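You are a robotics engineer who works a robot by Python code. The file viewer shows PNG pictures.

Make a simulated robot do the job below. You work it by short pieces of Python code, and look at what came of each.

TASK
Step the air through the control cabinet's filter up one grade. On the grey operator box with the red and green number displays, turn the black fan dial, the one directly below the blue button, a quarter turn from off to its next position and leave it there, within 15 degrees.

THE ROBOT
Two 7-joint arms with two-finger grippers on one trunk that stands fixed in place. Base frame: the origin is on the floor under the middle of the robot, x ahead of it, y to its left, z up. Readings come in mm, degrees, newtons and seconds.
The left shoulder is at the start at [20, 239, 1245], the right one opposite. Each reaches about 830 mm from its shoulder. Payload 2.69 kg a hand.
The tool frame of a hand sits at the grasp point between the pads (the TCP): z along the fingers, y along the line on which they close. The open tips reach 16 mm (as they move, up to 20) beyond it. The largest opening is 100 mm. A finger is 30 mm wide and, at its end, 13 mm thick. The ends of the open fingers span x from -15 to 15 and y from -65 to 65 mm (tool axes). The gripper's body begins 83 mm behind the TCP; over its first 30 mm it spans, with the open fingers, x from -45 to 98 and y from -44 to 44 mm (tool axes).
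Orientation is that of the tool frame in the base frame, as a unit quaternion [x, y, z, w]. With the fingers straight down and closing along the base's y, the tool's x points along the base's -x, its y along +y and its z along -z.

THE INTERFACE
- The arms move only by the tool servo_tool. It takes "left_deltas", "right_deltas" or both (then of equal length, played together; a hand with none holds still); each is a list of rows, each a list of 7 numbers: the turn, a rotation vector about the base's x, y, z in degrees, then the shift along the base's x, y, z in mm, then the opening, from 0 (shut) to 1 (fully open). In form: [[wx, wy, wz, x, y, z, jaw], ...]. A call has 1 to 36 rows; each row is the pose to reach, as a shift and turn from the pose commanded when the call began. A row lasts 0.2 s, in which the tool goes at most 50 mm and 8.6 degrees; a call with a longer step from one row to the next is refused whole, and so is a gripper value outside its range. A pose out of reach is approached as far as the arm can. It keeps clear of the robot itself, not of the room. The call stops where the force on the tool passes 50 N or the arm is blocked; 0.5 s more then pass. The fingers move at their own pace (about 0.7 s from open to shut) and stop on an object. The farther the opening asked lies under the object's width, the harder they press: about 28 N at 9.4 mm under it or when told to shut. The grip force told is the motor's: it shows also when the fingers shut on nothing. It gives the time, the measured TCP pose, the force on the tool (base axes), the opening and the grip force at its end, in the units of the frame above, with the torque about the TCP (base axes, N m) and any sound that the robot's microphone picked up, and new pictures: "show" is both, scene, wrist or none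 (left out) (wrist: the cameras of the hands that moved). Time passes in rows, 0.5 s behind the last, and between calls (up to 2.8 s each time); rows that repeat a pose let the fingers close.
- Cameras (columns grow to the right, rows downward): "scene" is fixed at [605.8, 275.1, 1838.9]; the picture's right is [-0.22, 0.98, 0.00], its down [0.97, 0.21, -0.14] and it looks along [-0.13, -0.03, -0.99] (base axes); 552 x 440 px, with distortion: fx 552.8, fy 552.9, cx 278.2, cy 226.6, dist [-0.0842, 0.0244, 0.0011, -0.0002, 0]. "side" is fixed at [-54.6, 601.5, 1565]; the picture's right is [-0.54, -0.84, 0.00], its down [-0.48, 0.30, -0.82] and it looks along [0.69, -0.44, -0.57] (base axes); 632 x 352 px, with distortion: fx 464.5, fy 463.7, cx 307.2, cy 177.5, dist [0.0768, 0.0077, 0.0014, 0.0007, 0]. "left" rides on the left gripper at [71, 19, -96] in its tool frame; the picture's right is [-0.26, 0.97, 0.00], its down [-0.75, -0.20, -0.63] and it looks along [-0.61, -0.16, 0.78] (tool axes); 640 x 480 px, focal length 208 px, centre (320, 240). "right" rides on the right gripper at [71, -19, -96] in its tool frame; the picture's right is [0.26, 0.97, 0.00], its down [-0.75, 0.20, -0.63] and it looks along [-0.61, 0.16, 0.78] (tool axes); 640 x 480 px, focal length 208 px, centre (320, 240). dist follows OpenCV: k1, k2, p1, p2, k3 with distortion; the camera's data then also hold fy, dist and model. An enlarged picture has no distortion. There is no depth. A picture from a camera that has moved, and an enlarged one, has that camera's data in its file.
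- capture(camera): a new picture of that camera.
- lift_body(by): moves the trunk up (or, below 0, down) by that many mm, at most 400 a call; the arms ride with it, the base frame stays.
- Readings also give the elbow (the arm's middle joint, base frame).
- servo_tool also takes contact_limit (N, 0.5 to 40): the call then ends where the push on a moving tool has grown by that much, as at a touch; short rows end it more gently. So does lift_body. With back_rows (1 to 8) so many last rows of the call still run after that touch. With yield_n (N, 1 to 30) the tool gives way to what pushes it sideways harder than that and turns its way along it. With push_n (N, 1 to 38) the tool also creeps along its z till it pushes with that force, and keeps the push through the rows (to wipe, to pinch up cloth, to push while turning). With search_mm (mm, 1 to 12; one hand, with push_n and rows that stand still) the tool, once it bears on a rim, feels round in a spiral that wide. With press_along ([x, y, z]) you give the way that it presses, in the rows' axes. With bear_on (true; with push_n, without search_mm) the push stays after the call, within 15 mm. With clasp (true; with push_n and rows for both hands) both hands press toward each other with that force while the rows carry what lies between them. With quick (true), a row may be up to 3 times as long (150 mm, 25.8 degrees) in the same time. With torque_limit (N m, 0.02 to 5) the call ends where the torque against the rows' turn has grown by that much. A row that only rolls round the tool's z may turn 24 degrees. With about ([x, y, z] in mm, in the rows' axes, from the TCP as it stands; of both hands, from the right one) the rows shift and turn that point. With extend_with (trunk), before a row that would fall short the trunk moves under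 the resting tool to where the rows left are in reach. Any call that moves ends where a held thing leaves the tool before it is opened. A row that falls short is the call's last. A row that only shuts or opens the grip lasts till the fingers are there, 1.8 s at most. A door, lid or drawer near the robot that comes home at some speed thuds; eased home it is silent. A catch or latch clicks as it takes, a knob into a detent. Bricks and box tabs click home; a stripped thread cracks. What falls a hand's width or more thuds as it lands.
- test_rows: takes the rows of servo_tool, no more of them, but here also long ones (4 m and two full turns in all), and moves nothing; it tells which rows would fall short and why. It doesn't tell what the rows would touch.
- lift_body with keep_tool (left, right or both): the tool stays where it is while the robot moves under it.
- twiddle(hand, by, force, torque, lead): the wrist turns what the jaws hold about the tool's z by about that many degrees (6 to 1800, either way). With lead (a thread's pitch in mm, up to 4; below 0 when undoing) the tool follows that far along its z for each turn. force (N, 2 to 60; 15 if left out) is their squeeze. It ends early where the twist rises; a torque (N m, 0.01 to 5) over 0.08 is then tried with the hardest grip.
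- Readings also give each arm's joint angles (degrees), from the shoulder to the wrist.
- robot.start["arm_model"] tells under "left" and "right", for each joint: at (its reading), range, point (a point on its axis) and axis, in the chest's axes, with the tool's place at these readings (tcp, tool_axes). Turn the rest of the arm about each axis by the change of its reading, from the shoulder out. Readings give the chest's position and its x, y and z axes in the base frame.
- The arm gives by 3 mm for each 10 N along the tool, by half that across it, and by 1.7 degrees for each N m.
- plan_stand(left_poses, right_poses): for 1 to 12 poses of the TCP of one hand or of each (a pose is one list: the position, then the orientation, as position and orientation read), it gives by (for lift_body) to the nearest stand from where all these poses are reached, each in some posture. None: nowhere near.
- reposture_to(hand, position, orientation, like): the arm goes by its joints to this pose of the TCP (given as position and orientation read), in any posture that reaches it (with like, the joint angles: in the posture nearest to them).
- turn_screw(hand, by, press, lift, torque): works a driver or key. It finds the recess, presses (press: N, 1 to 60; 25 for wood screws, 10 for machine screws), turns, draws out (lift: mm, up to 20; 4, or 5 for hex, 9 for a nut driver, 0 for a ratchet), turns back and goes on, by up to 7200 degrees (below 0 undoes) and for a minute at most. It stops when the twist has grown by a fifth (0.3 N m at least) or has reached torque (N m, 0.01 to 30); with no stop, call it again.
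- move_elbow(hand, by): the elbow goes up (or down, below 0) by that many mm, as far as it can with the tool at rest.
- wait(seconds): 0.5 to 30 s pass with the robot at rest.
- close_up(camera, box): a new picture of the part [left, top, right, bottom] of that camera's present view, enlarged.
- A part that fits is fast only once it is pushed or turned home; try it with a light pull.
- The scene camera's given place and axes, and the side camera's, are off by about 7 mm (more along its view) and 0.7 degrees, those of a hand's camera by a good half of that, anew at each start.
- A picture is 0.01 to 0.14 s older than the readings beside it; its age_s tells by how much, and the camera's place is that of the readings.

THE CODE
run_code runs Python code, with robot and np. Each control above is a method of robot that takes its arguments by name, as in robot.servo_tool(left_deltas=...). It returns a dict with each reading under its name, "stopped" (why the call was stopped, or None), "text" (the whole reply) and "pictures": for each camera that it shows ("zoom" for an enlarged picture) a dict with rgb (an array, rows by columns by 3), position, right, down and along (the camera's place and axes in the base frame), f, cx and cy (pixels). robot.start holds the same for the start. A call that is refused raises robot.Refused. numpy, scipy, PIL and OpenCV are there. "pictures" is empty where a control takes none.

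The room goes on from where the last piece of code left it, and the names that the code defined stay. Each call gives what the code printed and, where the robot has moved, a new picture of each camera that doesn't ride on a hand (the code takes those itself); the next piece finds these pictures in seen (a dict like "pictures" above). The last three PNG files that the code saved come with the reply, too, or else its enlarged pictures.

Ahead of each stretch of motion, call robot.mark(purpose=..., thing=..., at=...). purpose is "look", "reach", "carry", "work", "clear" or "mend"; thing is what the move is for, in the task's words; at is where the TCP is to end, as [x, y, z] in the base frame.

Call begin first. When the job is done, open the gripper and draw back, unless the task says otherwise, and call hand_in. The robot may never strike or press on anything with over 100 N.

Request:
begin()

```text
The code runs in /workdir/runs/start0.
time: 0.0
left_position: [349.1, 377.7, 1177.9]
left_orientation: [0.0, 1.0, -0.002, 0.0]
left_force: [-0.4, 0.6, -0.3]
left_torque: [0.02, 0.0, 0.02]
left_width: 100.0
left_gripper_force: 0.1
left_joint angles: [170.1, 4.0, -24.5, 119.1, 1.5, -49.4, -25.7]
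left_elbow: [102.1, 273.8, 1556.1]
right_position: [364.8, 31.6, 1187.5]
right_orientation: [-0.001, 1.0, -0.001, 0.001]
right_force: [0.1, 0.6, -0.7]
right_torque: [0.0, -0.03, -0.01]
right_width: 99.9
right_gripper_force: 0.0
right_joint angles: [127.8, 8.7, 76.9, 99.5, 125.5, 79.2, -97.0]
right_elbow: [280.9, -261.5, 1438.7]
trunk travel left (down, up): [-471.0, 219.0]
chest position: [22.9, 0.8, 1245.3]
chest axes: [[0.9999, 0.0003, -0.0172], [-0.0003, 1.0, 0.0], [0.0172, 0.0, 0.9999]]
at 0 s; pictures: scene, side
```

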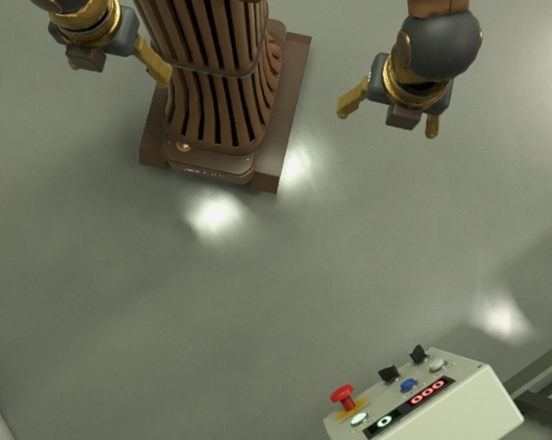

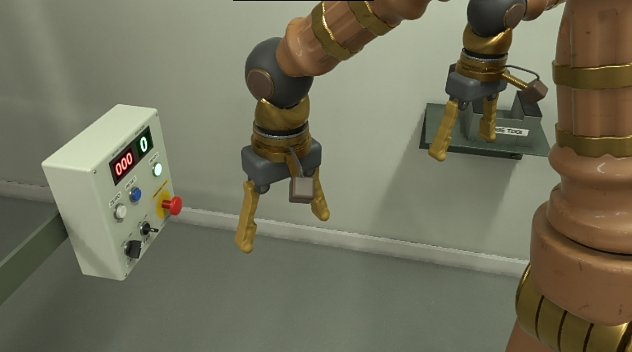

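```python
from PIL import Image
a=robot.close_up(camera="side",box=[90,150,200,280])
b=robot.close_up(camera="scene",box=[320,330,470,440])
c=robot.close_up(camera="side",box=[110,205,175,270])
for n,r in (('a',a),('b',b),('c',c)):
    p=r['pictures']['zoom']; print({k:v for k,v in p.items() if k!='rgb'},p['rgb'].shape)
    Image.fromarray(p['rgb']).save(n+'.png')
print(robot.start['arm_model'])
print(robot.start.keys())
```

```text
{'position': array([ -54.6,  601.5, 1565. ]), 'right': array([-0.5371, -0.8435,  0.    ]), 'down': array([-0.4788,  0.3049, -0.8233]), 'along': array([ 0.6944, -0.4422, -0.5677]), 'f': 1261.2, 'cx': 750.6, 'cy': 74.5, 'age_s': 0.099} (351, 632, 3)
{'position': array([ 605.8,  275.1, 1838.9]), 'right': array([-0.2159,  0.9764,  0.    ]), 'down': array([ 0.9671,  0.2138, -0.1376]), 'along': array([-0.1343, -0.0297, -0.9905]), 'f': 1982.1, 'cx': -150.5, 'cy': -354.8, 'age_s': 0.092} (443, 552, 3)
{'position': array([ -54.6,  601.5, 1565. ]), 'right': array([-0.5371, -0.8435,  0.    ]), 'down': array([-0.4788,  0.3049, -0.8233]), 'along': array([ 0.6944, -0.4422, -0.5677]), 'f': 2522.4, 'cx': 1200.0, 'cy': -147.2, 'age_s': 0.099} (351, 632, 3)
{'left': {'at': [170.07, 3.96, -24.51, 119.13, 1.47, -49.4, -25.73], 'range': [[-66.0, 170.0], [-23.0, 147.0], [-147.0, 147.0], [2.0, 144.0], [-164.0, 164.0], [-115.0, 115.0], [-172.0, 172.0]], 'point': [[-1.5, 169.7, 0.4], [-1.5, 238.8, 0.4], [13.5, 245.4, 95.7], [75.0, 273.3, 313.1], [159.1, 312.3, 276.3], [301.9, 378.6, 149.2], [303.8, 378.4, 94.3]], 'axis': [[0.0, -1.0, 0.0], [-0.9878, 0.0, 0.1555], [-0.1551, -0.0691, -0.9855], [-0.4196, 0.9077, 0.0024], [-0.7058, -0.3279, 0.628], [0.4341, -0.9007, 0.0176], [-0.0341, 0.003, 0.9994]], 'slides': [False, False, False, False, False, False, False], 'tcp': [308.9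, 378.0, -55.6], 'tool_axes': [[-0.9994, -0.0004, -0.0341], [-0.0003, 1.0, -0.0031], [0.0341, -0.003, -0.9994]]}, 'right': {'at': [127.82, 8.66, 76.94, 99.46, 125.45, 79.22, -97.01], 'range': [[-66.0, 170.0], [-23.0, 147.0], [-147.0, 147.0], [2.0, 144.0], [-164.0, 164.0], [-115.0, 115.0], [-172.0, 172.0]], 'point': [[-1.5, -169.8, 0.4], [-1.5, -238.9, 0.4], [73.1, -253.4, 60.3], [254.5, -258.9, 197.7], [290.2, -165.8, 197.7], [315.6, 31.4, 160.3], [317.5, 31.3, 105.4]], 'axis': [[0.0, -1.0, 0.0], [0.6267, 0.0, -0.7793], [0.7704, -0.1506, 0.6196], [-0.584, 0.2234, 0.7804], [0.1258, 0.9747, -0.1849], [-0.992, 0.1216, -0.0339], [0.0339, -0.002, -0.9994]], 'slides': [False, False, False, False, False, False, False], 'tcp': [322.6, 31.0, -44.6], 'tool_axes': [[-0.9994, -0.0005, -0.0339], [-0.0005, 1.0, -0.0021], [0.0339, -0.002, -0.9994]]}}
dict_keys(['stopped', 'text', 'time', 'left_position', 'left_orientation', 'left_force', 'left_torque', 'left_width', 'left_gripper_force', 'left_joint angles', 'left_elbow', 'right_position', 'right_orientation', 'right_force', 'right_torque', 'right_width', 'right_gripper_force', 'right_joint angles', 'right_elbow', 'trunk travel left (down, up)', 'chest position', 'chest axes', 'pictures', 'arm_model'])
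at 0 s; pictures: a.png, b.png, c.png
```

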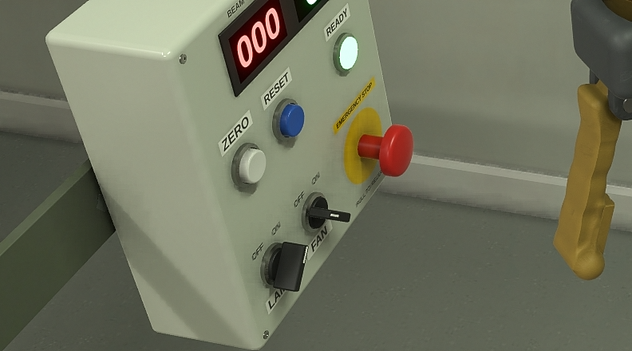

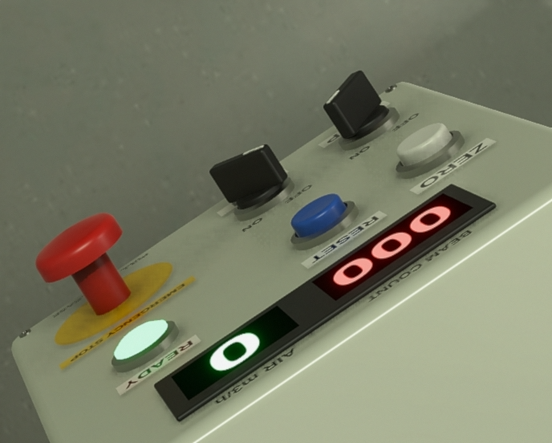

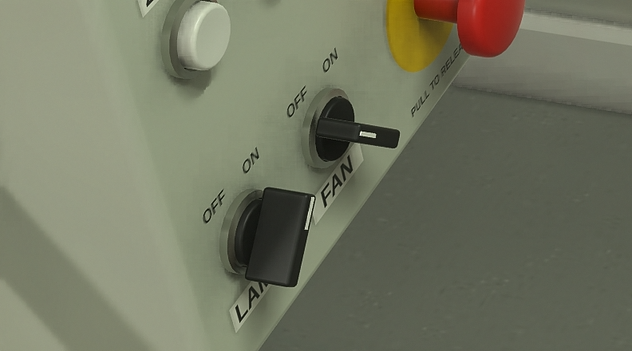

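```python
Z={}
def zoom(name,cam,box,scale=2):
    r=robot.close_up(camera=cam,box=box)
    p=r['pictures']['zoom']; Z[name]=p
    im=Image.fromarray(p['rgb']); im=im.resize((im.width*scale,im.height*scale),Image.LANCZOS); im.save(name+'.png')
    print(name,{k:v for k,v in p.items() if k!='rgb'},p['rgb'].shape)
    return p
Z['a']=a['pictures']['zoom'];Z['b']=b['pictures']['zoom'];Z['c']=c['pictures']['zoom']
zoom('d','side',[40,95,200,290])
zoom('e','scene',[320,330,530,440])
zoom('f','scene',[365,335,457,408])
```

```text
d {'position': array([ -54.6,  601.5, 1565. ]), 'right': array([-0.5371, -0.8435,  0.    ]), 'down': array([-0.4788,  0.3049, -0.8233]), 'along': array([ 0.6944, -0.4422, -0.5677]), 'f': 841.2, 'cx': 573.0, 'cy': 148.8, 'age_s': 0.099} (351, 632, 3)
e {'position': array([ 605.8,  275.1, 1838.9]), 'right': array([-0.2159,  0.9764,  0.    ]), 'down': array([ 0.9671,  0.2138, -0.1376]), 'along': array([-0.1343, -0.0297, -0.9905]), 'f': 1406.3, 'cx': -106.9, 'cy': -156.1, 'age_s': 0.092} (443, 552, 3)
f {'position': array([ 605.8,  275.1, 1838.9]), 'right': array([-0.2159,  0.9764,  0.    ]), 'down': array([ 0.9671,  0.2138, -0.1376]), 'along': array([-0.1343, -0.0297, -0.9905]), 'f': 3226.0, 'cx': -509.3, 'cy': -634.0, 'age_s': 0.092} (443, 552, 3)
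at 0 s; pictures: d.png, e.png, f.png
```

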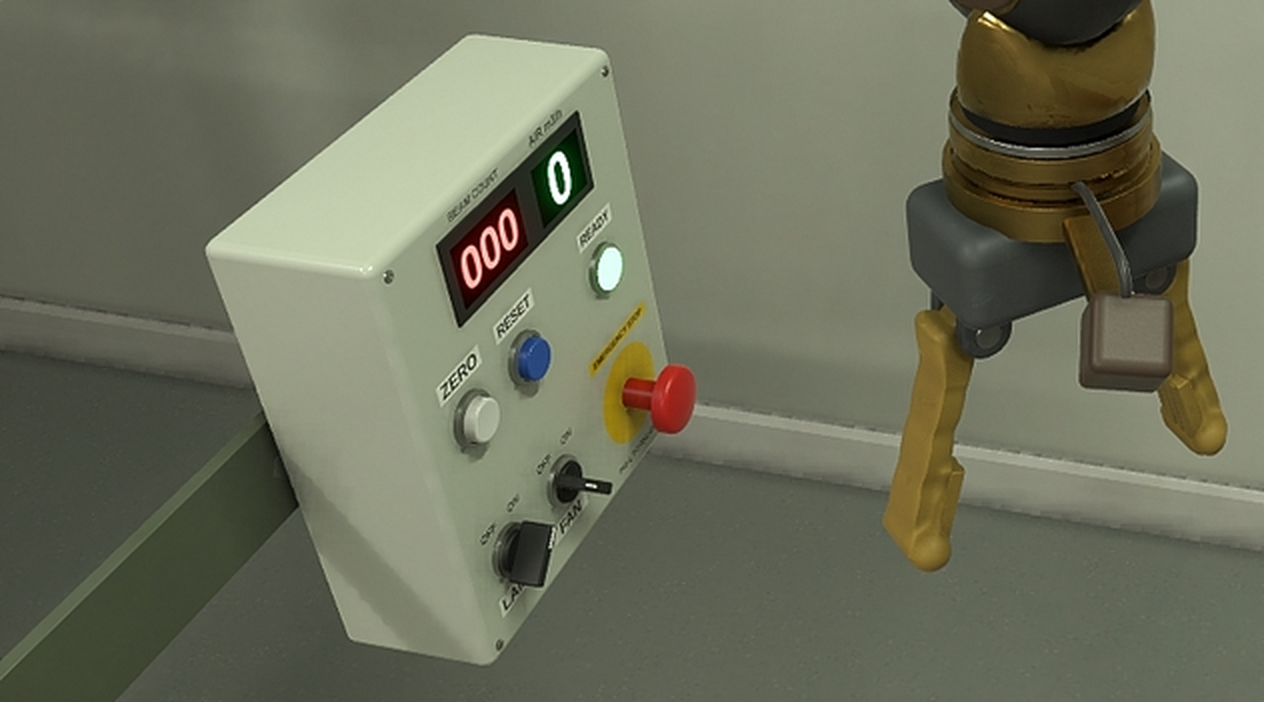

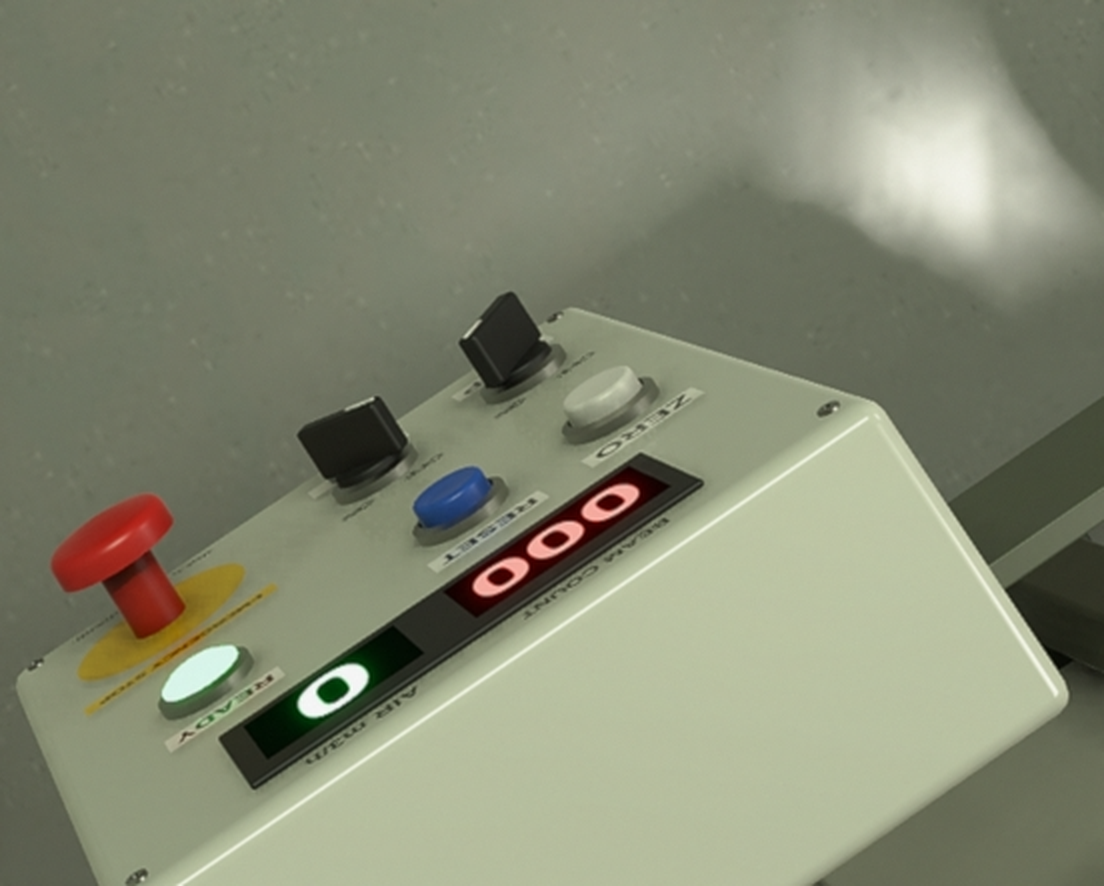

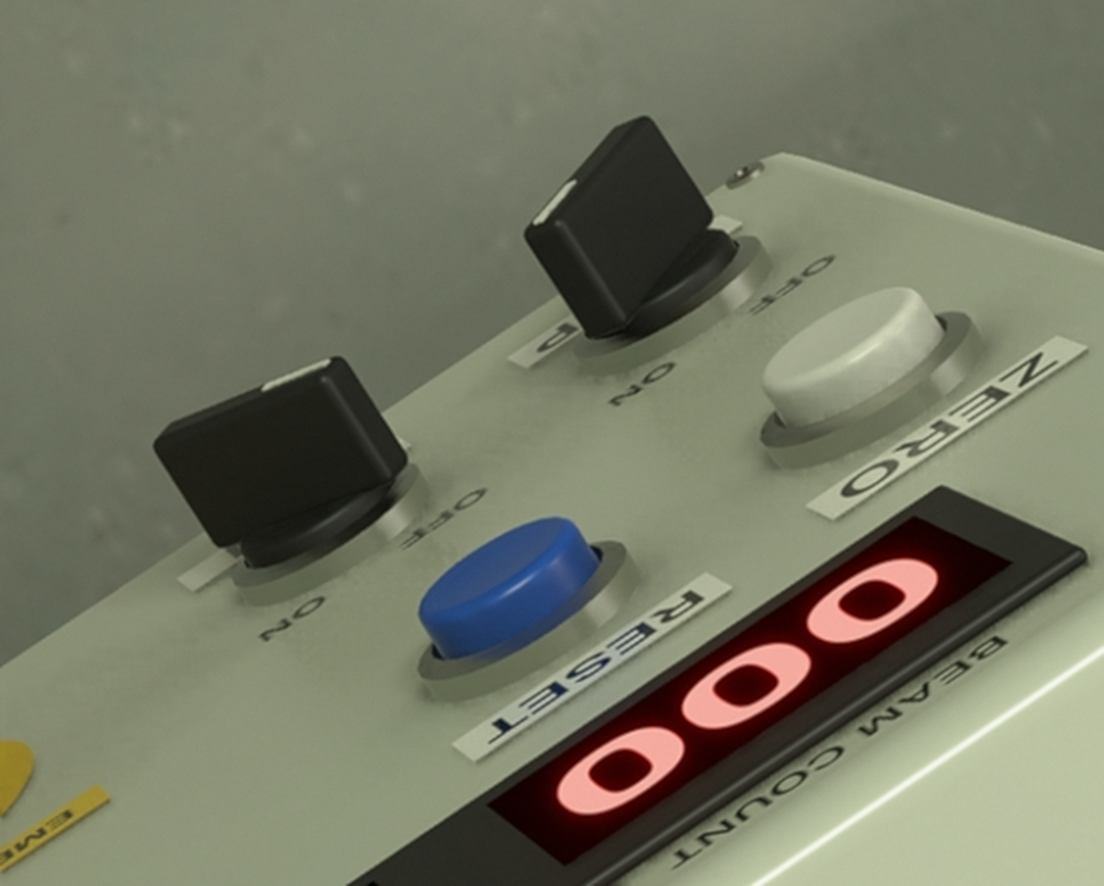

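```python
def ray(p,u,v,s=1):
    u=(u+0.5)/s-0.5; v=(v+0.5)/s-0.5
    d=np.array(p['along'])+np.array(p['right'])*(u-p['cx'])/p['f']+np.array(p['down'])*(v-p['cy'])/p['f']
    return np.array(p['position'],float),d/np.linalg.norm(d)
def tri(rs):
    A=np.zeros((3,3));bb=np.zeros(3)
    for o,d in rs:
        M=np.eye(3)-np.outer(d,d);A+=M;bb+=M@o
    x=np.linalg.solve(A,bb)
    return x,[round(float(np.linalg.norm(np.cross(x-o,d))),1) for o,d in rs]
def proj(p,X,s=1):
    d=np.array(X)-np.array(p['position']);z=d@np.array(p['along'])
    return np.array([(p['cx']+p['f']*(d@np.array(p['right']))/z+.5)*s-.5,(p['cy']+p['f']*(d@np.array(p['down']))/z+.5)*s-.5])
pts={'sTL':((388,276),(828,409)),'sTR':((605,71),(136,877)),'sBL':((499,645),(555,317)),
'dTL':((436,245),(703,483)),'dBL':((460,326),(641,454)),'dTR':((579,111),(253,789)),'dBR':((594,187),(220,738)),
'blue':((536,357),(450,491)),'white':((484,418),(601,390)),'green':((609,268),(199,673)),'estop':((680,398),(108,532)),
'fan':((598,487),(340,415)),'lamp':((550,556),(486,318))}
P={}
for k,(s_,c_) in pts.items():
    P[k],e=tri([ray(Z['d'],*s_,2),ray(Z['e'],*c_,2)]);print(k,P[k].round(1),e)
Q=np.array([P[k] for k in ['sTL','sTR','sBL']])
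ex=Q[1]-Q[0];ey=Q[0]-Q[2];print(np.linalg.norm(ex),np.linalg.norm(ey),ex/np.linalg.norm(ex),ey/np.linalg.norm(ey))
n=np.cross(ex,ey);n/=np.linalg.norm(n);print(n)
ex/=np.linalg.norm(ex);ey=np.cross(n,ex)
for k in P: print(k,(np.array([ex,ey,n])@(P[k]-Q[0])).round(1))
r=robot.capture(camera='left');Image.fromarray(r['pictures']['left']['rgb']).save('l.png');print({k:v for k,v in r['pictures']['left'].items() if k!='rgb'})
r=robot.capture(camera='right');Image.fromarray(r['pictures']['right']['rgb']).save('r.png')
```

```text
sTL [ 631.2  543.9 1154.6] [10.6, 10.6]
sTR [ 770.9  403.5 1156.4] [10.4, 10.4]
sBL [630.4 542.3 928.2] [13.4, 13.4]
dTL [ 654.9  519.3 1149.4] [10.4, 10.4]
dBL [ 654.5  518.4 1104.4] [11.0, 11.0]
dTR [ 746.8  426.8 1150.2] [9.6, 9.6]
dBR [ 745.9  426.6 1105.1] [10.7, 10.7]
blue [ 678.5  484.9 1058.3] [11.7, 11.7]
white [ 643.2  520.  1057.9] [11.5, 11.5]
green [ 739.9  428.  1057.6] [11.8, 11.8]
estop [720.2 408.8 973.6] [11.9, 11.9]
fan [671.8 471.1 971.2] [12.4, 12.4]
lamp [633.9 508.5 970.2] [11.7, 11.7]
198.09085932976691 226.38881224269113 [ 0.70550376 -0.708646    0.00923524] [0.00352015 0.00695498 0.99996962]
[-0.70870504 -0.70546608  0.00740148]
sTL [0. 0. 0.]
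sTR [198.1  -0.   -0. ]
sBL [  -1.5 -226.4   -0. ]
dTL [34.1 -5.5  0.4]
dBL [ 34.  -50.5   1. ]
dTR [164.5  -6.    0.6]
dBR [163.6 -51.    1. ]
blue [ 74.3 -97.1   7.3]
white [ 24.6 -97.    7.5]
green [157.9 -98.5   3.9]
estop [ 156.9 -182.7   30.9]
fan [  78.6 -184.3   21.2]
lamp [  25.3 -184.8   21.6]
{'position': array([ 278. ,  396.1, 1272.9]), 'right': array([ 0.2565,  0.9665, -0.0032]), 'down': array([ 0.7505, -0.1971,  0.6309]), 'along': array([ 0.609 , -0.1643, -0.7759]), 'f': 207.5, 'cx': 320.0, 'cy': 240.0, 'age_s': 0.035}
at 0 s; pictures: l.png, r.png
```

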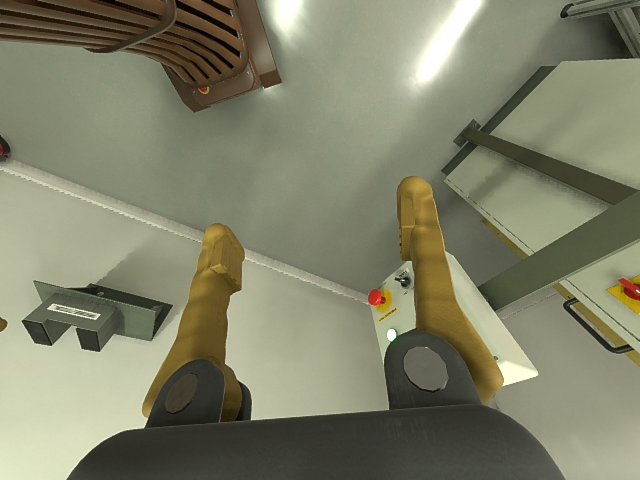

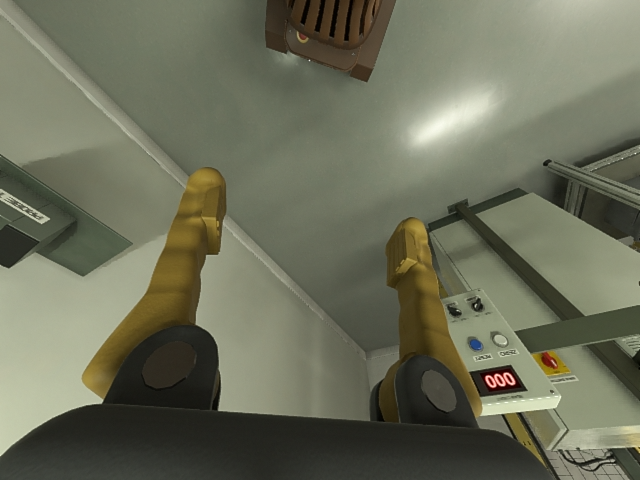

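```python
zoom('g','left',[350,245,460,355])
zoom('h','right',[430,280,570,420])
```

```text
g {'position': array([ 278. ,  396.1, 1272.9]), 'right': array([ 0.2565,  0.9665, -0.0032]), 'down': array([ 0.7505, -0.1971,  0.6309]), 'along': array([ 0.609 , -0.1643, -0.7759]), 'f': 905.6, 'cx': -50.9, 'cy': -21.8, 'age_s': 0.035} (480, 640, 3)
h {'position': array([ 293.1,   11.1, 1284.4]), 'right': array([-0.2588,  0.9659, -0.0016]), 'down': array([0.7504, 0.2021, 0.6293]), 'along': array([ 0.6081,  0.1617, -0.7772]), 'f': 711.6, 'cx': -297.1, 'cy': -137.1, 'age_s': 0.046} (480, 640, 3)
at 0 s; pictures: g.png, h.png
```

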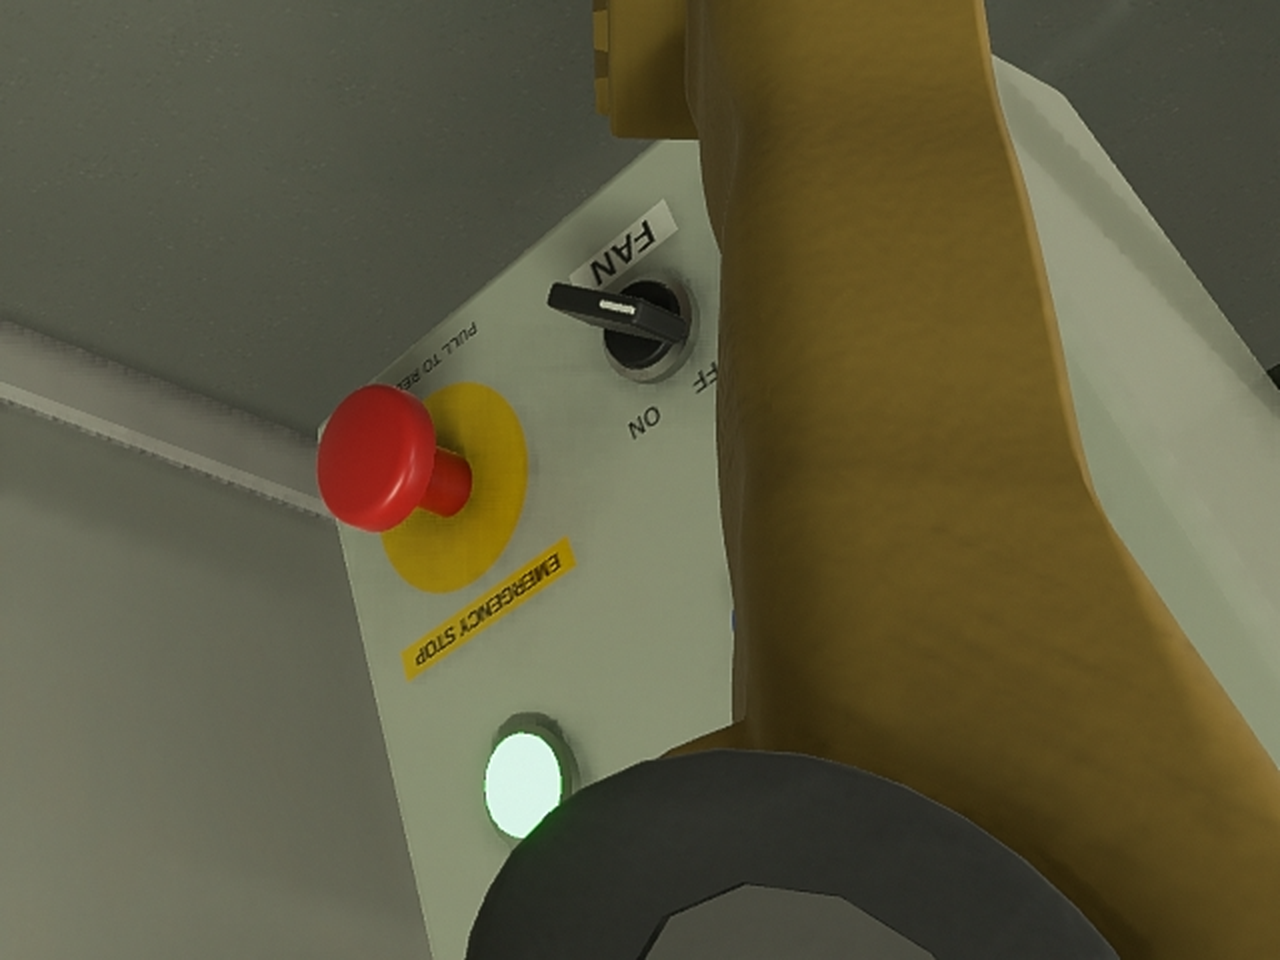

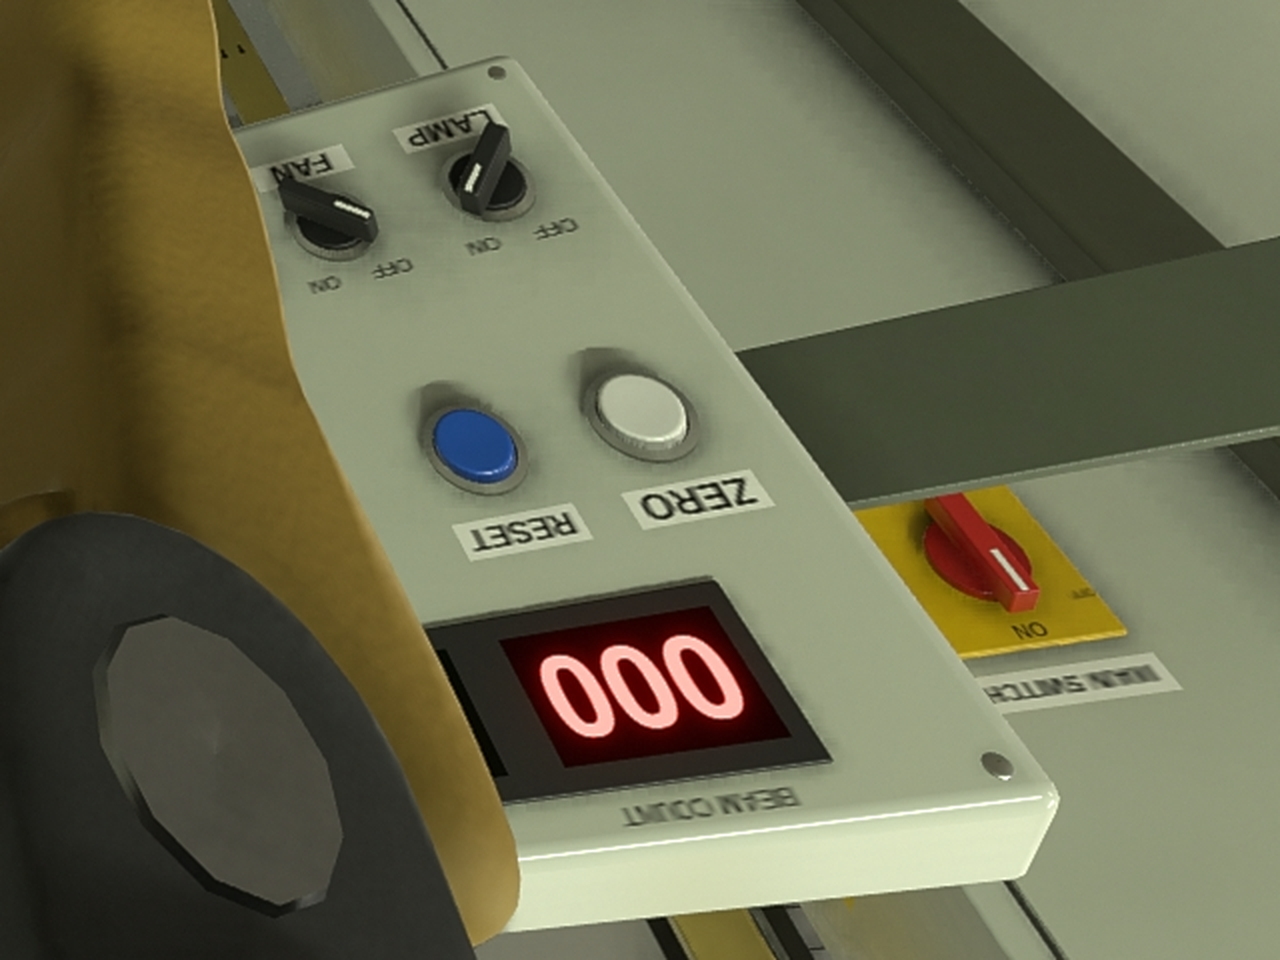

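```python
from scipy.optimize import least_squares
from scipy.spatial.transform import Rotation as R
obs=[]
for k,(s_,c_) in pts.items():
    if k in('fan','lamp'):continue
    obs+= [(k,'d',s_,2),(k,'e',c_,2)]
obs+=[('fanmark','c',(368,134.5),1),('fanmark','f',(296,375),2),('fanmark','g',(617,307),2),('fanmark','h',(351,212),2),
('lampmark','c',(310,213),1),('lampmark','f',(555,203),2),('lampmark','h',(473,178),2),
('fan','c',(379,136),1),('fan','f',(247,397),2),('fan','g',(594,302),2),('fan','h',(329,202),2),
('estop','g',(368,455),2),('green','g',(523,785),2),
('sTL','h',(997,766),2),('sBL','h',(497,72),2),('dTL','h',(832,762),2),('dBL','h',(715,578),2),('blue','h',(474,442),2),('white','h',(642,409),2),
('ON','c',(330.5,60),1),('ON','f',(292,619),2),('ON','g',(645,422),2),('ON','h',(325,285),2),
('OFF','c',(297,102),1),('OFF','f',(443,518),2),('OFF','h',(392,269),2)]
camof={'c':0,'d':0,'a':0,'e':1,'f':1,'b':1,'g':2,'h':3}
sig={0:(5,.5),1:(5,.5),2:(2.5,.3),3:(2.5,.3)}
def adj(p,x):
    M=np.array([p['right'],p['down'],p['along']]).T
    q=dict(p);q['position']=np.array(p['position'])+M@x[:3]
    M2=M@R.from_rotvec(np.radians(x[3:])).as_matrix()
    q['right'],q['down'],q['along']=M2.T;return q
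def ba():
    names=sorted({o[0] for o in obs})
    X0=[tri([ray(Z[o[1]],*o[2],o[3]) for o in obs if o[0]==k])[0] for k in names]
    def res(x):
        C=x[:24].reshape(4,6);X=x[24:].reshape(-1,3);out=[]
        for i in range(4): out+=list(C[i,:3]/sig[i][0])+list(C[i,3:]/sig[i][1])
        for k,z,uv,s in obs: out+=list((proj(adj(Z[z],C[camof[z]]),X[names.index(k)],s)-uv)/(1.0*s))
        return out
    s=least_squares(res,np.r_[np.zeros(24),np.ravel(X0)])
    cov=np.linalg.inv(s.jac.T@s.jac);sd=np.sqrt(np.diag(cov))[24:].reshape(-1,3)
    print(s.cost);print(s.x[:24].reshape(4,6).round(2))
    P=dict(zip(names,s.x[24:].reshape(-1,3)))
    for i,k in enumerate(names):print(k,P[k].round(1),sd[i].round(1))
    return P,s
P,s=ba()
Q=np.array([P[k] for k in ['sTL','sTR','sBL']])
ex=Q[1]-Q[0];ey=Q[0]-Q[2];print(ex/np.linalg.norm(ex),ey/np.linalg.norm(ey))
n=np.cross(ex,ey);n/=np.linalg.norm(n);print(n)
ex/=np.linalg.norm(ex);ey=np.cross(n,ex)
for k in P: print(k,(np.array([ex,ey,n])@(P[k]-P['fan'])).round(1))
```

```text
10.82444228397365
[[ 3.43 -2.16 -1.01 -0.06  0.48 -0.54]
 [ 2.98 -2.05 -2.55 -0.3   0.63 -0.06]
 [-0.54  0.53 -0.26 -0.09 -0.06  0.06]
 [ 0.48 -0.37  2.05  0.13 -0.15 -0.02]]
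OFF [675.7 495.  993.4] [4.2 3.  4. ]
ON [692.2 478.3 993.5] [4.3 3.  4. ]
blue [ 675.2  486.3 1058.6] [4.1 2.9 3.5]
dBL [ 651.   520.  1105.9] [3.8 2.9 3.2]
dBR [ 742.3  428.1 1106.8] [4.3 2.8 3.6]
dTL [ 651.6  520.5 1152.4] [3.7 2.9 3. ]
dTR [ 743.4  428.5 1151.8] [4.1 2.8 3.4]
estop [716.2 410.6 974.9] [4.5 2.8 4.2]
fan [667.7 472.1 973.5] [4.2 3.  4.1]
fanmark [663.2 476.3 979.4] [4.2 3.  4.1]
green [ 736.1  429.3 1059.2] [4.3 2.8 3.5]
lampmark [634.2 505.5 979.2] [4.1 3.1 4. ]
sBL [626.5 543.8 929.9] [4.2 3.4 4.5]
sTL [ 627.8  544.9 1157.7] [3.7 2.9 3. ]
sTR [ 767.4  404.7 1157.8] [4.3 2.7 3.5]
white [ 640.1  521.5 1059. ] [3.9 3.  3.5]
[ 7.05482569e-01 -7.08727189e-01  3.40993943e-04] [0.00547585 0.00500424 0.99997249]
[-0.70870955 -0.70546144  0.00741129]
OFF [-10.5  20.  -21.7]
ON [ 12.9  20.1 -21.7]
blue [ -4.7  85.2 -14.7]
dBL [-45.6 132.6 -21. ]
dBR [ 83.9 133.4 -20.9]
dTL [-45.6 179.  -21.4]
dTR [ 84.4 178.4 -21.6]
estop [77.9  1.2  9. ]
fan [0. 0. 0.]
fanmark [-6.1  5.9  0.2]
green [ 78.7  85.8 -17.7]
lampmark [-47.2   5.6   0.2]
sBL [-79.8 -43.4 -21.8]
sTL [-79.7 184.4 -21.8]
sTR [118.2 184.4 -21.8]
white [-54.4  85.6 -14.6]
at 0 s; pictures: none, as the robot has not moved
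```

```python
am=robot.start['arm_model']['left']
Cp=np.array(robot.start['chest position']);Ca=np.array(robot.start['chest axes']).T
def fk(q):
    Rr=np.eye(3);t=np.zeros(3);pts_=[]
    for i in range(7):
        a_=np.array(am['axis'][i]);a_/=np.linalg.norm(a_);p=np.array(am['point'][i])
        pts_.append(Cp+Ca@(Rr@p+t))
        Ri=R.from_rotvec(a_*np.radians(q[i]-am['at'][i])).as_matrix()
        t=Rr@(p-Ri@p)+t;Rr=Rr@Ri
    return Cp+Ca@(Rr@np.array(am['tcp'])+t),Ca@Rr@np.array(am['tool_axes']).T,np.array(pts_)
q0=np.array(robot.start['left_joint angles']);print(fk(q0))
n=np.array([-0.7087,-0.7055,0]);n/=np.linalg.norm(n);ey=np.array([0,0,1.]);ex=np.cross(ey,n)
def Rtool(ang,sgn=-1):
    # ang: dial pointer angle, clockwise from up
    x=sgn*(np.sin(np.radians(ang))*ex+np.cos(np.radians(ang))*ey);z=-n
    return np.array([x,np.cross(z,x),z]).T
lo,hi=np.array(am['range']).T
def ik(p,Rm,qi,qref,w=0.02):
    def f(q):
        a_,b_,_=fk(q);return np.r_[a_-p,200*R.from_matrix(b_@Rm.T).as_rotvec(),w*(q-qref)]
    s=least_squares(f,np.clip(qi,lo+1,hi-1),bounds=(lo,hi));return s.x,np.linalg.norm(s.fun[:6])
F=P['fan'];pre=F+n*90
rng=np.random.default_rng(0)
for sgn in(-1,1):
    sols=[]
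    for i in range(25):
        q,e=ik(pre,Rtool(-45,sgn),rng.uniform(lo,hi),q0)
        if e<1 and not any(np.abs(q-s_).max()<3 for s_ in sols):sols.append(q);print(sgn,q.round(),round(np.linalg.norm(q-q0)),fk(q)[2][3].round())
p0=np.array(robot.start['left_position']);R0=R.from_quat(robot.start['left_orientation'])
for sgn in(-1,1):
    rows=[list((R.from_matrix(Rtool(a_,sgn))*R0.inv()).as_rotvec(degrees=True))+list(p-p0)+[0.3] for p,a_ in[(pre,-45),(F+6*n,-45),(F+6*n,0),(F+6*n,45)]]
    print(np.round(rows));print(robot.test_rows(left_deltas=rows)['text'])
```

```text
(array([ 330.95233592,  378.84026709, 1184.5905052 ]), array([[-0.99986491, -0.00145156,  0.01809147],
       [-0.00151732,  0.999996  , -0.00384644],
       [-0.01808685, -0.00396667, -0.99986293]]), array([[  21.35612   ,  170.49955   , 1245.72576   ],
       [  21.33539   ,  239.59955   , 1245.72576   ],
       [  37.92049223,  246.27138424, 1340.76236602],
       [ 103.03075034,  274.34170421, 1557.0976633 ],
       [ 186.51850503,  313.3432347 , 1518.91980199],
       [ 327.23288785,  379.61372234, 1389.48557775],
       [ 328.25350985,  379.36724018, 1334.5597489 ]]))
-1 [  87.  -23.  -39.   79. -110.  -52. -128.] 180 [ 324.  131. 1205.]
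-1 [ 95.  -5. -11.  79.  51.  71.  40.] 170 [ 344.  218. 1246.]
-1 [ 59.  41.  89.  79. 159. -89. 160.] 298 [ 247.  427. 1109.]
1 [ 73.  38.  65.  79.  -7.  92. 172.] 281 [ 277.  417. 1156.]
1 [  89.  -19.  -32.   79. -114.  -57.   49.] 166 [ 331.  148. 1218.]
1 [  27.  -20. -147.   79. -110.   19.  125.] 278 [184. 146. 982.]
1 [ 65.  40.  79.  79. 164. -90. -16.] 230 [ 259.  425. 1127.]
1 [  88.  -22.  -36.   79.   69.   54. -129.] 187 [ 326.  137. 1210.]
1 [  30.  -23. -141.   79.   58.  -15.  -49.] 201 [192. 131. 993.]
[[   0.  -98.   69.  255.   31. -204.    0.]
 [   0.  -98.   69.  314.   90. -204.    0.]
 [  35.  -85.   35.  314.   90. -204.    0.]
 [  64.  -64.    0.  314.   90. -204.    0.]]
every row is in reach
[[  98.   -0.  -69.  255.   31. -204.    0.]
 [  98.   -0.  -69.  314.   90. -204.    0.]
 [ 101.   41. -101.  314.   90. -204.    0.]
 [ -90.  -90.  127.  314.   90. -204.    0.]]
left hand would fall short: row 1, 4 (row 1: the arm would meet the robot's body; short by 195.0 mm and 72.0 degrees; another posture of the arm reaches the last pose; with extend_with the robot looks for a place from which the rows are in reach)
at 0 s; pictures: scene, side
```

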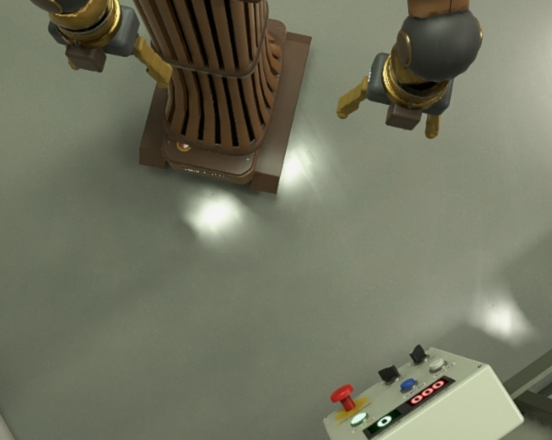

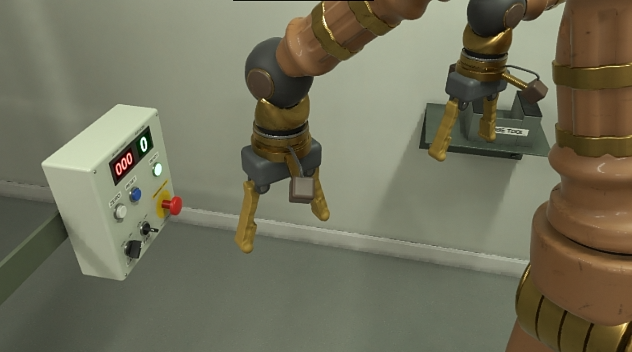

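```python
def ease(N,r=0.25):
    t=(np.arange(N)+.5)/N;v=np.minimum(1,np.minimum(t,1-t)/r);return np.cumsum(v)/v.sum()
pre=F+n*70
Rg=R.from_matrix(Rtool(-45));rv=(Rg*R0.inv()).as_rotvec(degrees=True)
rows=[list(rv*s_)+list((pre-p0)*s_)+[float(1-0.72*s_)] for s_ in ease(20)]
print(np.round(rows,1))
more=[list((R.from_matrix(Rtool(a_))*R0.inv()).as_rotvec(degrees=True))+list(p-p0)+[0.28] for p,a_ in[(F+6*n,-45),(F+6*n,0),(F+6*n,50),(F+120*n,50)]]
print(robot.test_rows(left_deltas=rows+more))
q=q0.copy();off=fk(q0)[0]-p0
for r_ in rows+more:
    q,e=ik(p0+np.array(r_[3:6])+off,(R.from_rotvec(r_[:3],degrees=True)*R0).as_matrix(),q,q,0.1);print(q.round(),round(e,1),fk(q)[2][3].round(),fk(q)[2][5].round())
```

```text
[[   0.    -0.7    0.5    1.8    0.3   -1.4    1. ]
 [   0.    -2.6    1.9    7.2    1.2   -5.4    1. ]
 [   0.    -5.9    4.2   16.1    2.7  -12.3    1. ]
 [   0.   -10.4    7.4   28.7    4.8  -21.8    0.9]
 [   0.   -16.3   11.6   44.8    7.5  -34.1    0.9]
 [   0.   -22.8   16.2   62.8   10.5  -47.7    0.8]
 [   0.   -29.3   20.8   80.7   13.5  -61.3    0.8]
 [   0.   -35.9   25.4   98.6   16.5  -74.9    0.7]
 [   0.   -42.4   30.1  116.5   19.5  -88.6    0.7]
 [   0.   -48.9   34.7  134.5   22.5 -102.2    0.6]
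 [   0.   -55.4   39.3  152.4   25.5 -115.8    0.6]
 [   0.   -62.    43.9  170.3   28.5 -129.4    0.5]
 [   0.   -68.5   48.6  188.3   31.5 -143.1    0.5]
 [   0.   -75.    53.2  206.2   34.5 -156.7    0.4]
 [   0.   -81.5   57.8  224.1   37.5 -170.3    0.4]
 [   0.   -87.4   62.   240.3   40.2 -182.6    0.4]
 [   0.   -91.9   65.2  252.8   42.3 -192.1    0.3]
 [   0.   -95.2   67.5  261.8   43.8 -198.9    0.3]
 [   0.   -97.2   68.9  267.2   44.7 -203.     0.3]
 [   0.   -97.8   69.4  269.    45.  -204.4    0.3]]
{'stopped': None, 'text': 'every row is in reach', 'every row is in reach': '', 'pictures': {}}
[169.   4. -24. 119.   2. -50. -25.] 0.0 [ 107.  274. 1556.] [ 330.  380. 1388.]
[169.   4. -25. 119.   2. -47. -25.] 0.0 [ 107.  276. 1556.] [ 329.  381. 1384.]
[169.   5. -25. 120.   4. -42. -24.] 0.0 [ 109.  280. 1555.] [ 326.  382. 1376.]
[168.   6. -24. 122.   6. -36. -22.] 0.0 [ 112.  285. 1553.] [ 323.  382. 1364.]
[167.   8. -24. 124.   8. -26. -21.] 0.0 [ 117.  294. 1550.] [ 319.  381. 1347.]
[166.  10. -23. 126.  11. -16. -19.] 0.1 [ 124.  308. 1545.] [ 315.  379. 1326.]
[164.  13. -21. 128.  13.  -4. -17.] 0.1 [ 135.  325. 1537.] [ 313.  375. 1302.]
[161.  17. -18. 129.  15.   8. -15.] 0.1 [ 148.  345. 1524.] [ 313.  369. 1276.]
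[157.  22. -15. 130.  15.  21. -12.] 0.1 [ 165.  366. 1507.] [ 316.  362. 1249.]
[151.  25. -11. 129.  14.  33.  -8.] 0.1 [ 186.  382. 1485.] [ 320.  354. 1219.]
[144.  28.  -6. 127.  14.  44.  -4.] 0.1 [ 211.  393. 1459.] [ 328.  345. 1188.]
[137.  29.  -2. 124.  14.  55.   1.] 0.1 [ 236.  396. 1431.] [ 339.  335. 1157.]
[129.  29.   2. 120.  14.  64.   5.] 0.1 [ 261.  393. 1401.] [ 353.  324. 1124.]
[121.  27.   6. 114.  16.  71.  10.] 0.1 [ 283.  386. 1369.] [ 370.  314. 1092.]
[113.  26.  10. 107.  18.  77.  14.] 0.1 [ 301.  375. 1335.] [ 390.  303. 1059.]
[107.  24.  13.  99.  20.  82.  17.] 0.1 [ 314.  364. 1304.] [ 411.  294. 1030.]
[102.  22.  16.  92.  22.  84.  19.] 0.0 [ 322.  355. 1279.] [ 429.  288. 1008.]
[98. 21. 17. 86. 24. 86. 20.] 0.0 [ 326.  347. 1260.] [443. 283. 992.]
[96. 20. 18. 82. 25. 86. 21.] 0.0 [ 328.  342. 1249.] [452. 280. 983.]
[95. 20. 19. 81. 25. 86. 21.] 0.0 [ 329.  341. 1245.] [455. 279. 980.]
[91. 21. 18. 65. 24. 74. 18.] 0.1 [ 326.  346. 1223.] [500. 324. 980.]
[ 92.  15.   7.  65.  32.  71. -21.] 0.2 [ 335.  317. 1230.] [500. 325. 980.]
[ 93.   8.  -4.  65.  41.  66. -64.] 0.2 [ 342.  285. 1231.] [500. 325. 980.]
[ 99.   0.  -0.  91.  45.  84. -56.] 0.1 [ 344.  242. 1270.] [419. 244. 980.]
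at 0 s; pictures: scene, side
```

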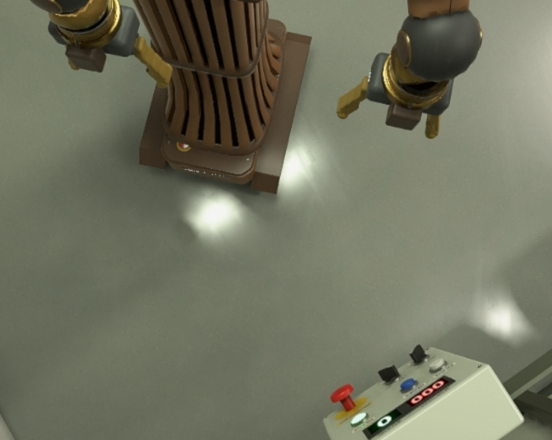

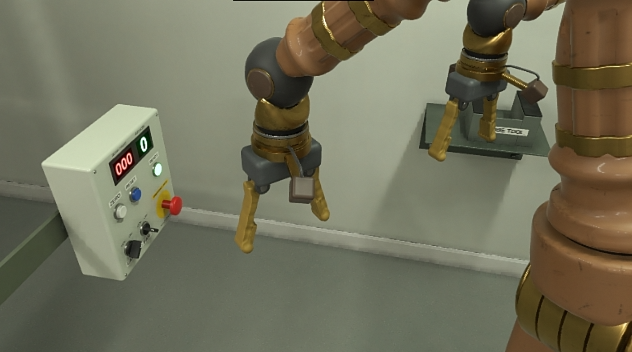

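```python
robot.mark(purpose="reach",thing="black fan dial",at=[float(v) for v in pre])
r=robot.servo_tool(left_deltas=[[float(v) for v in r_] for r_ in rows],show="wrist");print(r['text'])
r1=r
Z['l1']=r['pictures']['left'];Image.fromarray(Z['l1']['rgb']).resize((1280,960),Image.LANCZOS).save('l1.png')
print(proj(Z['l1'],F))
```

```text
time: 4.8
left_position: [619.0, 422.3, 969.7]
left_orientation: [-0.5, 0.499, 0.0, 0.708]
left_force: [-0.1, -0.2, -0.1]
left_torque: [-0.01, 0.01, 0.01]
left_width: 28.5
left_gripper_force: 0.1
left_joint angles: [94.4, 20.2, 19.9, 80.0, 24.2, 87.0, 20.4]
left_elbow: [327.5, 340.2, 1239.5]
right_position: [364.1, 29.8, 1186.8]
right_orientation: [0.0, 1.0, -0.002, 0.0]
right_force: [-0.1, -0.4, 0.1]
right_torque: [0.01, 0.03, 0.01]
right_width: 99.9
right_gripper_force: 0.0
right_joint angles: [127.8, 8.8, 76.9, 99.7, 125.4, 79.2, -97.0]
right_elbow: [279.3, -259.4, 1437.2]
left joints allow a turn about the tool's z of: [220.0, -200.0]
trunk travel left (down, up): [-471.0, 219.0]
chest position: [22.8, 0.8, 1245.3]
chest axes: [[0.9998, 0.0002, -0.0174], [-0.0002, 1.0, 0.0], [0.0174, 0.0, 0.9998]]
[319.82335616 184.45648368]
at 5 s; pictures: scene, side, l1.png
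```

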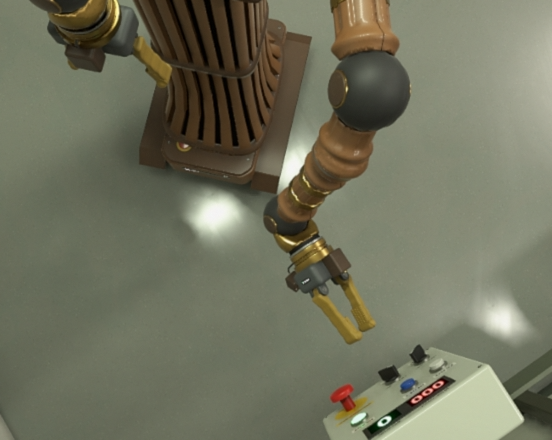

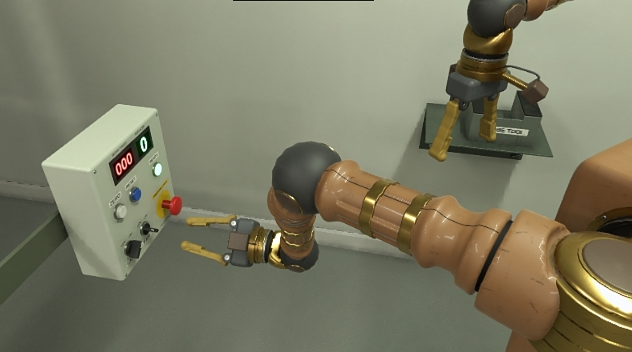

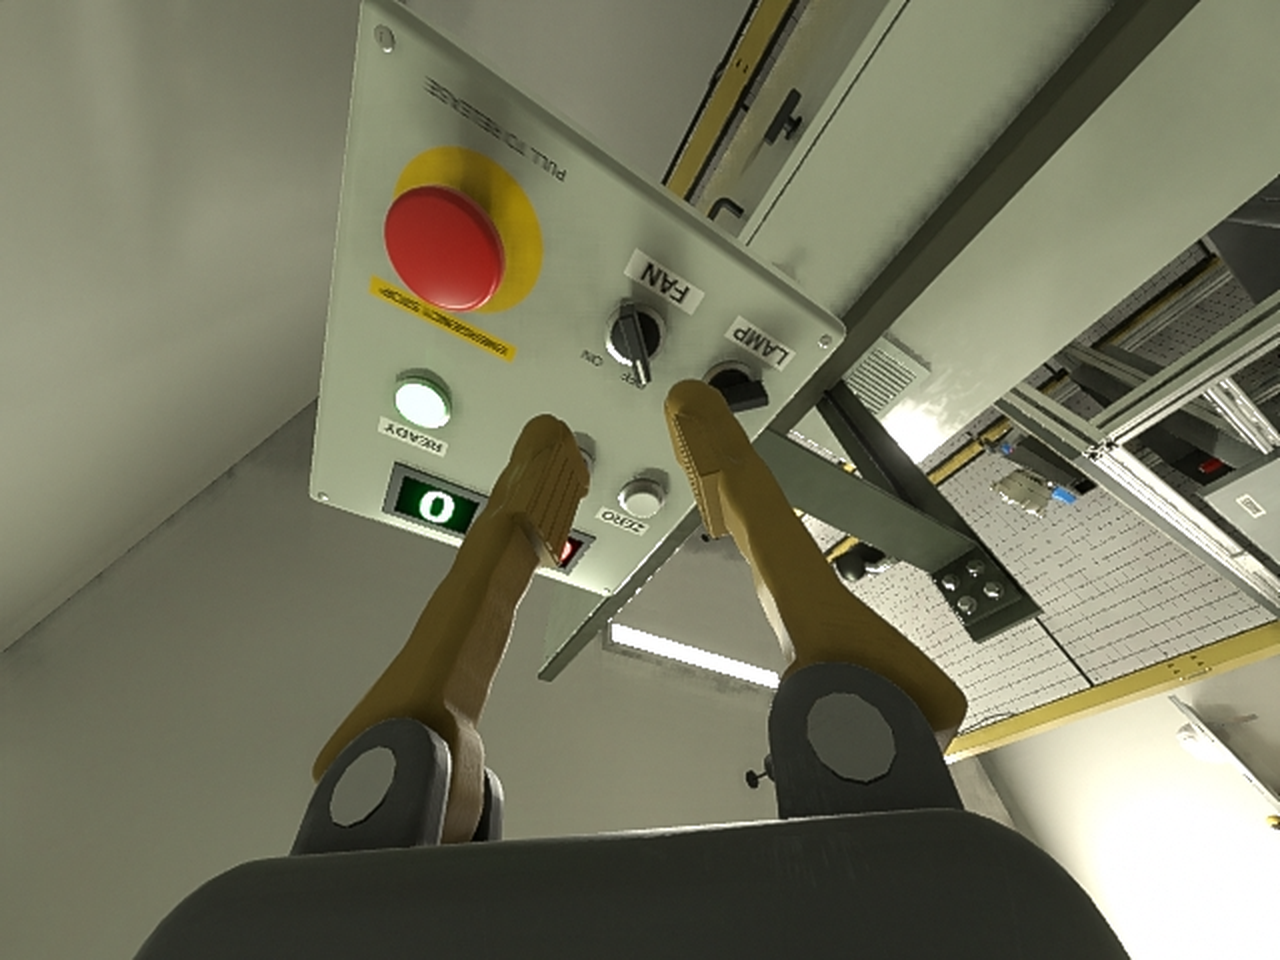

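```python
rr=robot.capture(camera='left');print(rr['text']);print({k:v for k,v in Z['l1'].items() if k!='rgb'})
zoom('i','left',[250,120,390,225])
zoom('j','side',[110,190,240,270])
zoom('k','scene',[320,290,440,400])
```

```text
taken
{'position': array([576.9, 328.4, 908.9]), 'right': array([-0.6123,  0.6112, -0.5015]), 'down': array([-0.7217, -0.1729,  0.6704]), 'along': array([0.323 , 0.7723, 0.5469]), 'f': 207.5, 'cx': 320.0, 'cy': 240.0, 'age_s': 0.041}
i {'position': array([576.9, 328.4, 908.9]), 'right': array([-0.6123,  0.6112, -0.5015]), 'down': array([-0.7217, -0.1729,  0.6704]), 'along': array([0.323 , 0.7723, 0.5469]), 'f': 948.8, 'cx': 320.0, 'cy': 548.6, 'age_s': 0.041} (480, 640, 3)
j {'position': array([ -54.6,  601.5, 1565. ]), 'right': array([-0.5371, -0.8435,  0.    ]), 'down': array([-0.4788,  0.3049, -0.8233]), 'along': array([ 0.6944, -0.4422, -0.5677]), 'f': 2040.7, 'cx': 890.5, 'cy': -53.8, 'age_s': 0.105} (351, 632, 3)
k {'position': array([ 605.8,  275.1, 1838.9]), 'right': array([-0.2159,  0.9764,  0.    ]), 'down': array([ 0.9671,  0.2138, -0.1376]), 'along': array([-0.1343, -0.0297, -0.9905]), 'f': 2179.5, 'cx': -130.3, 'cy': -250.3, 'age_s': 0.097} (443, 552, 3)
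at 5 s; pictures: i.png, j.png, k.png
```

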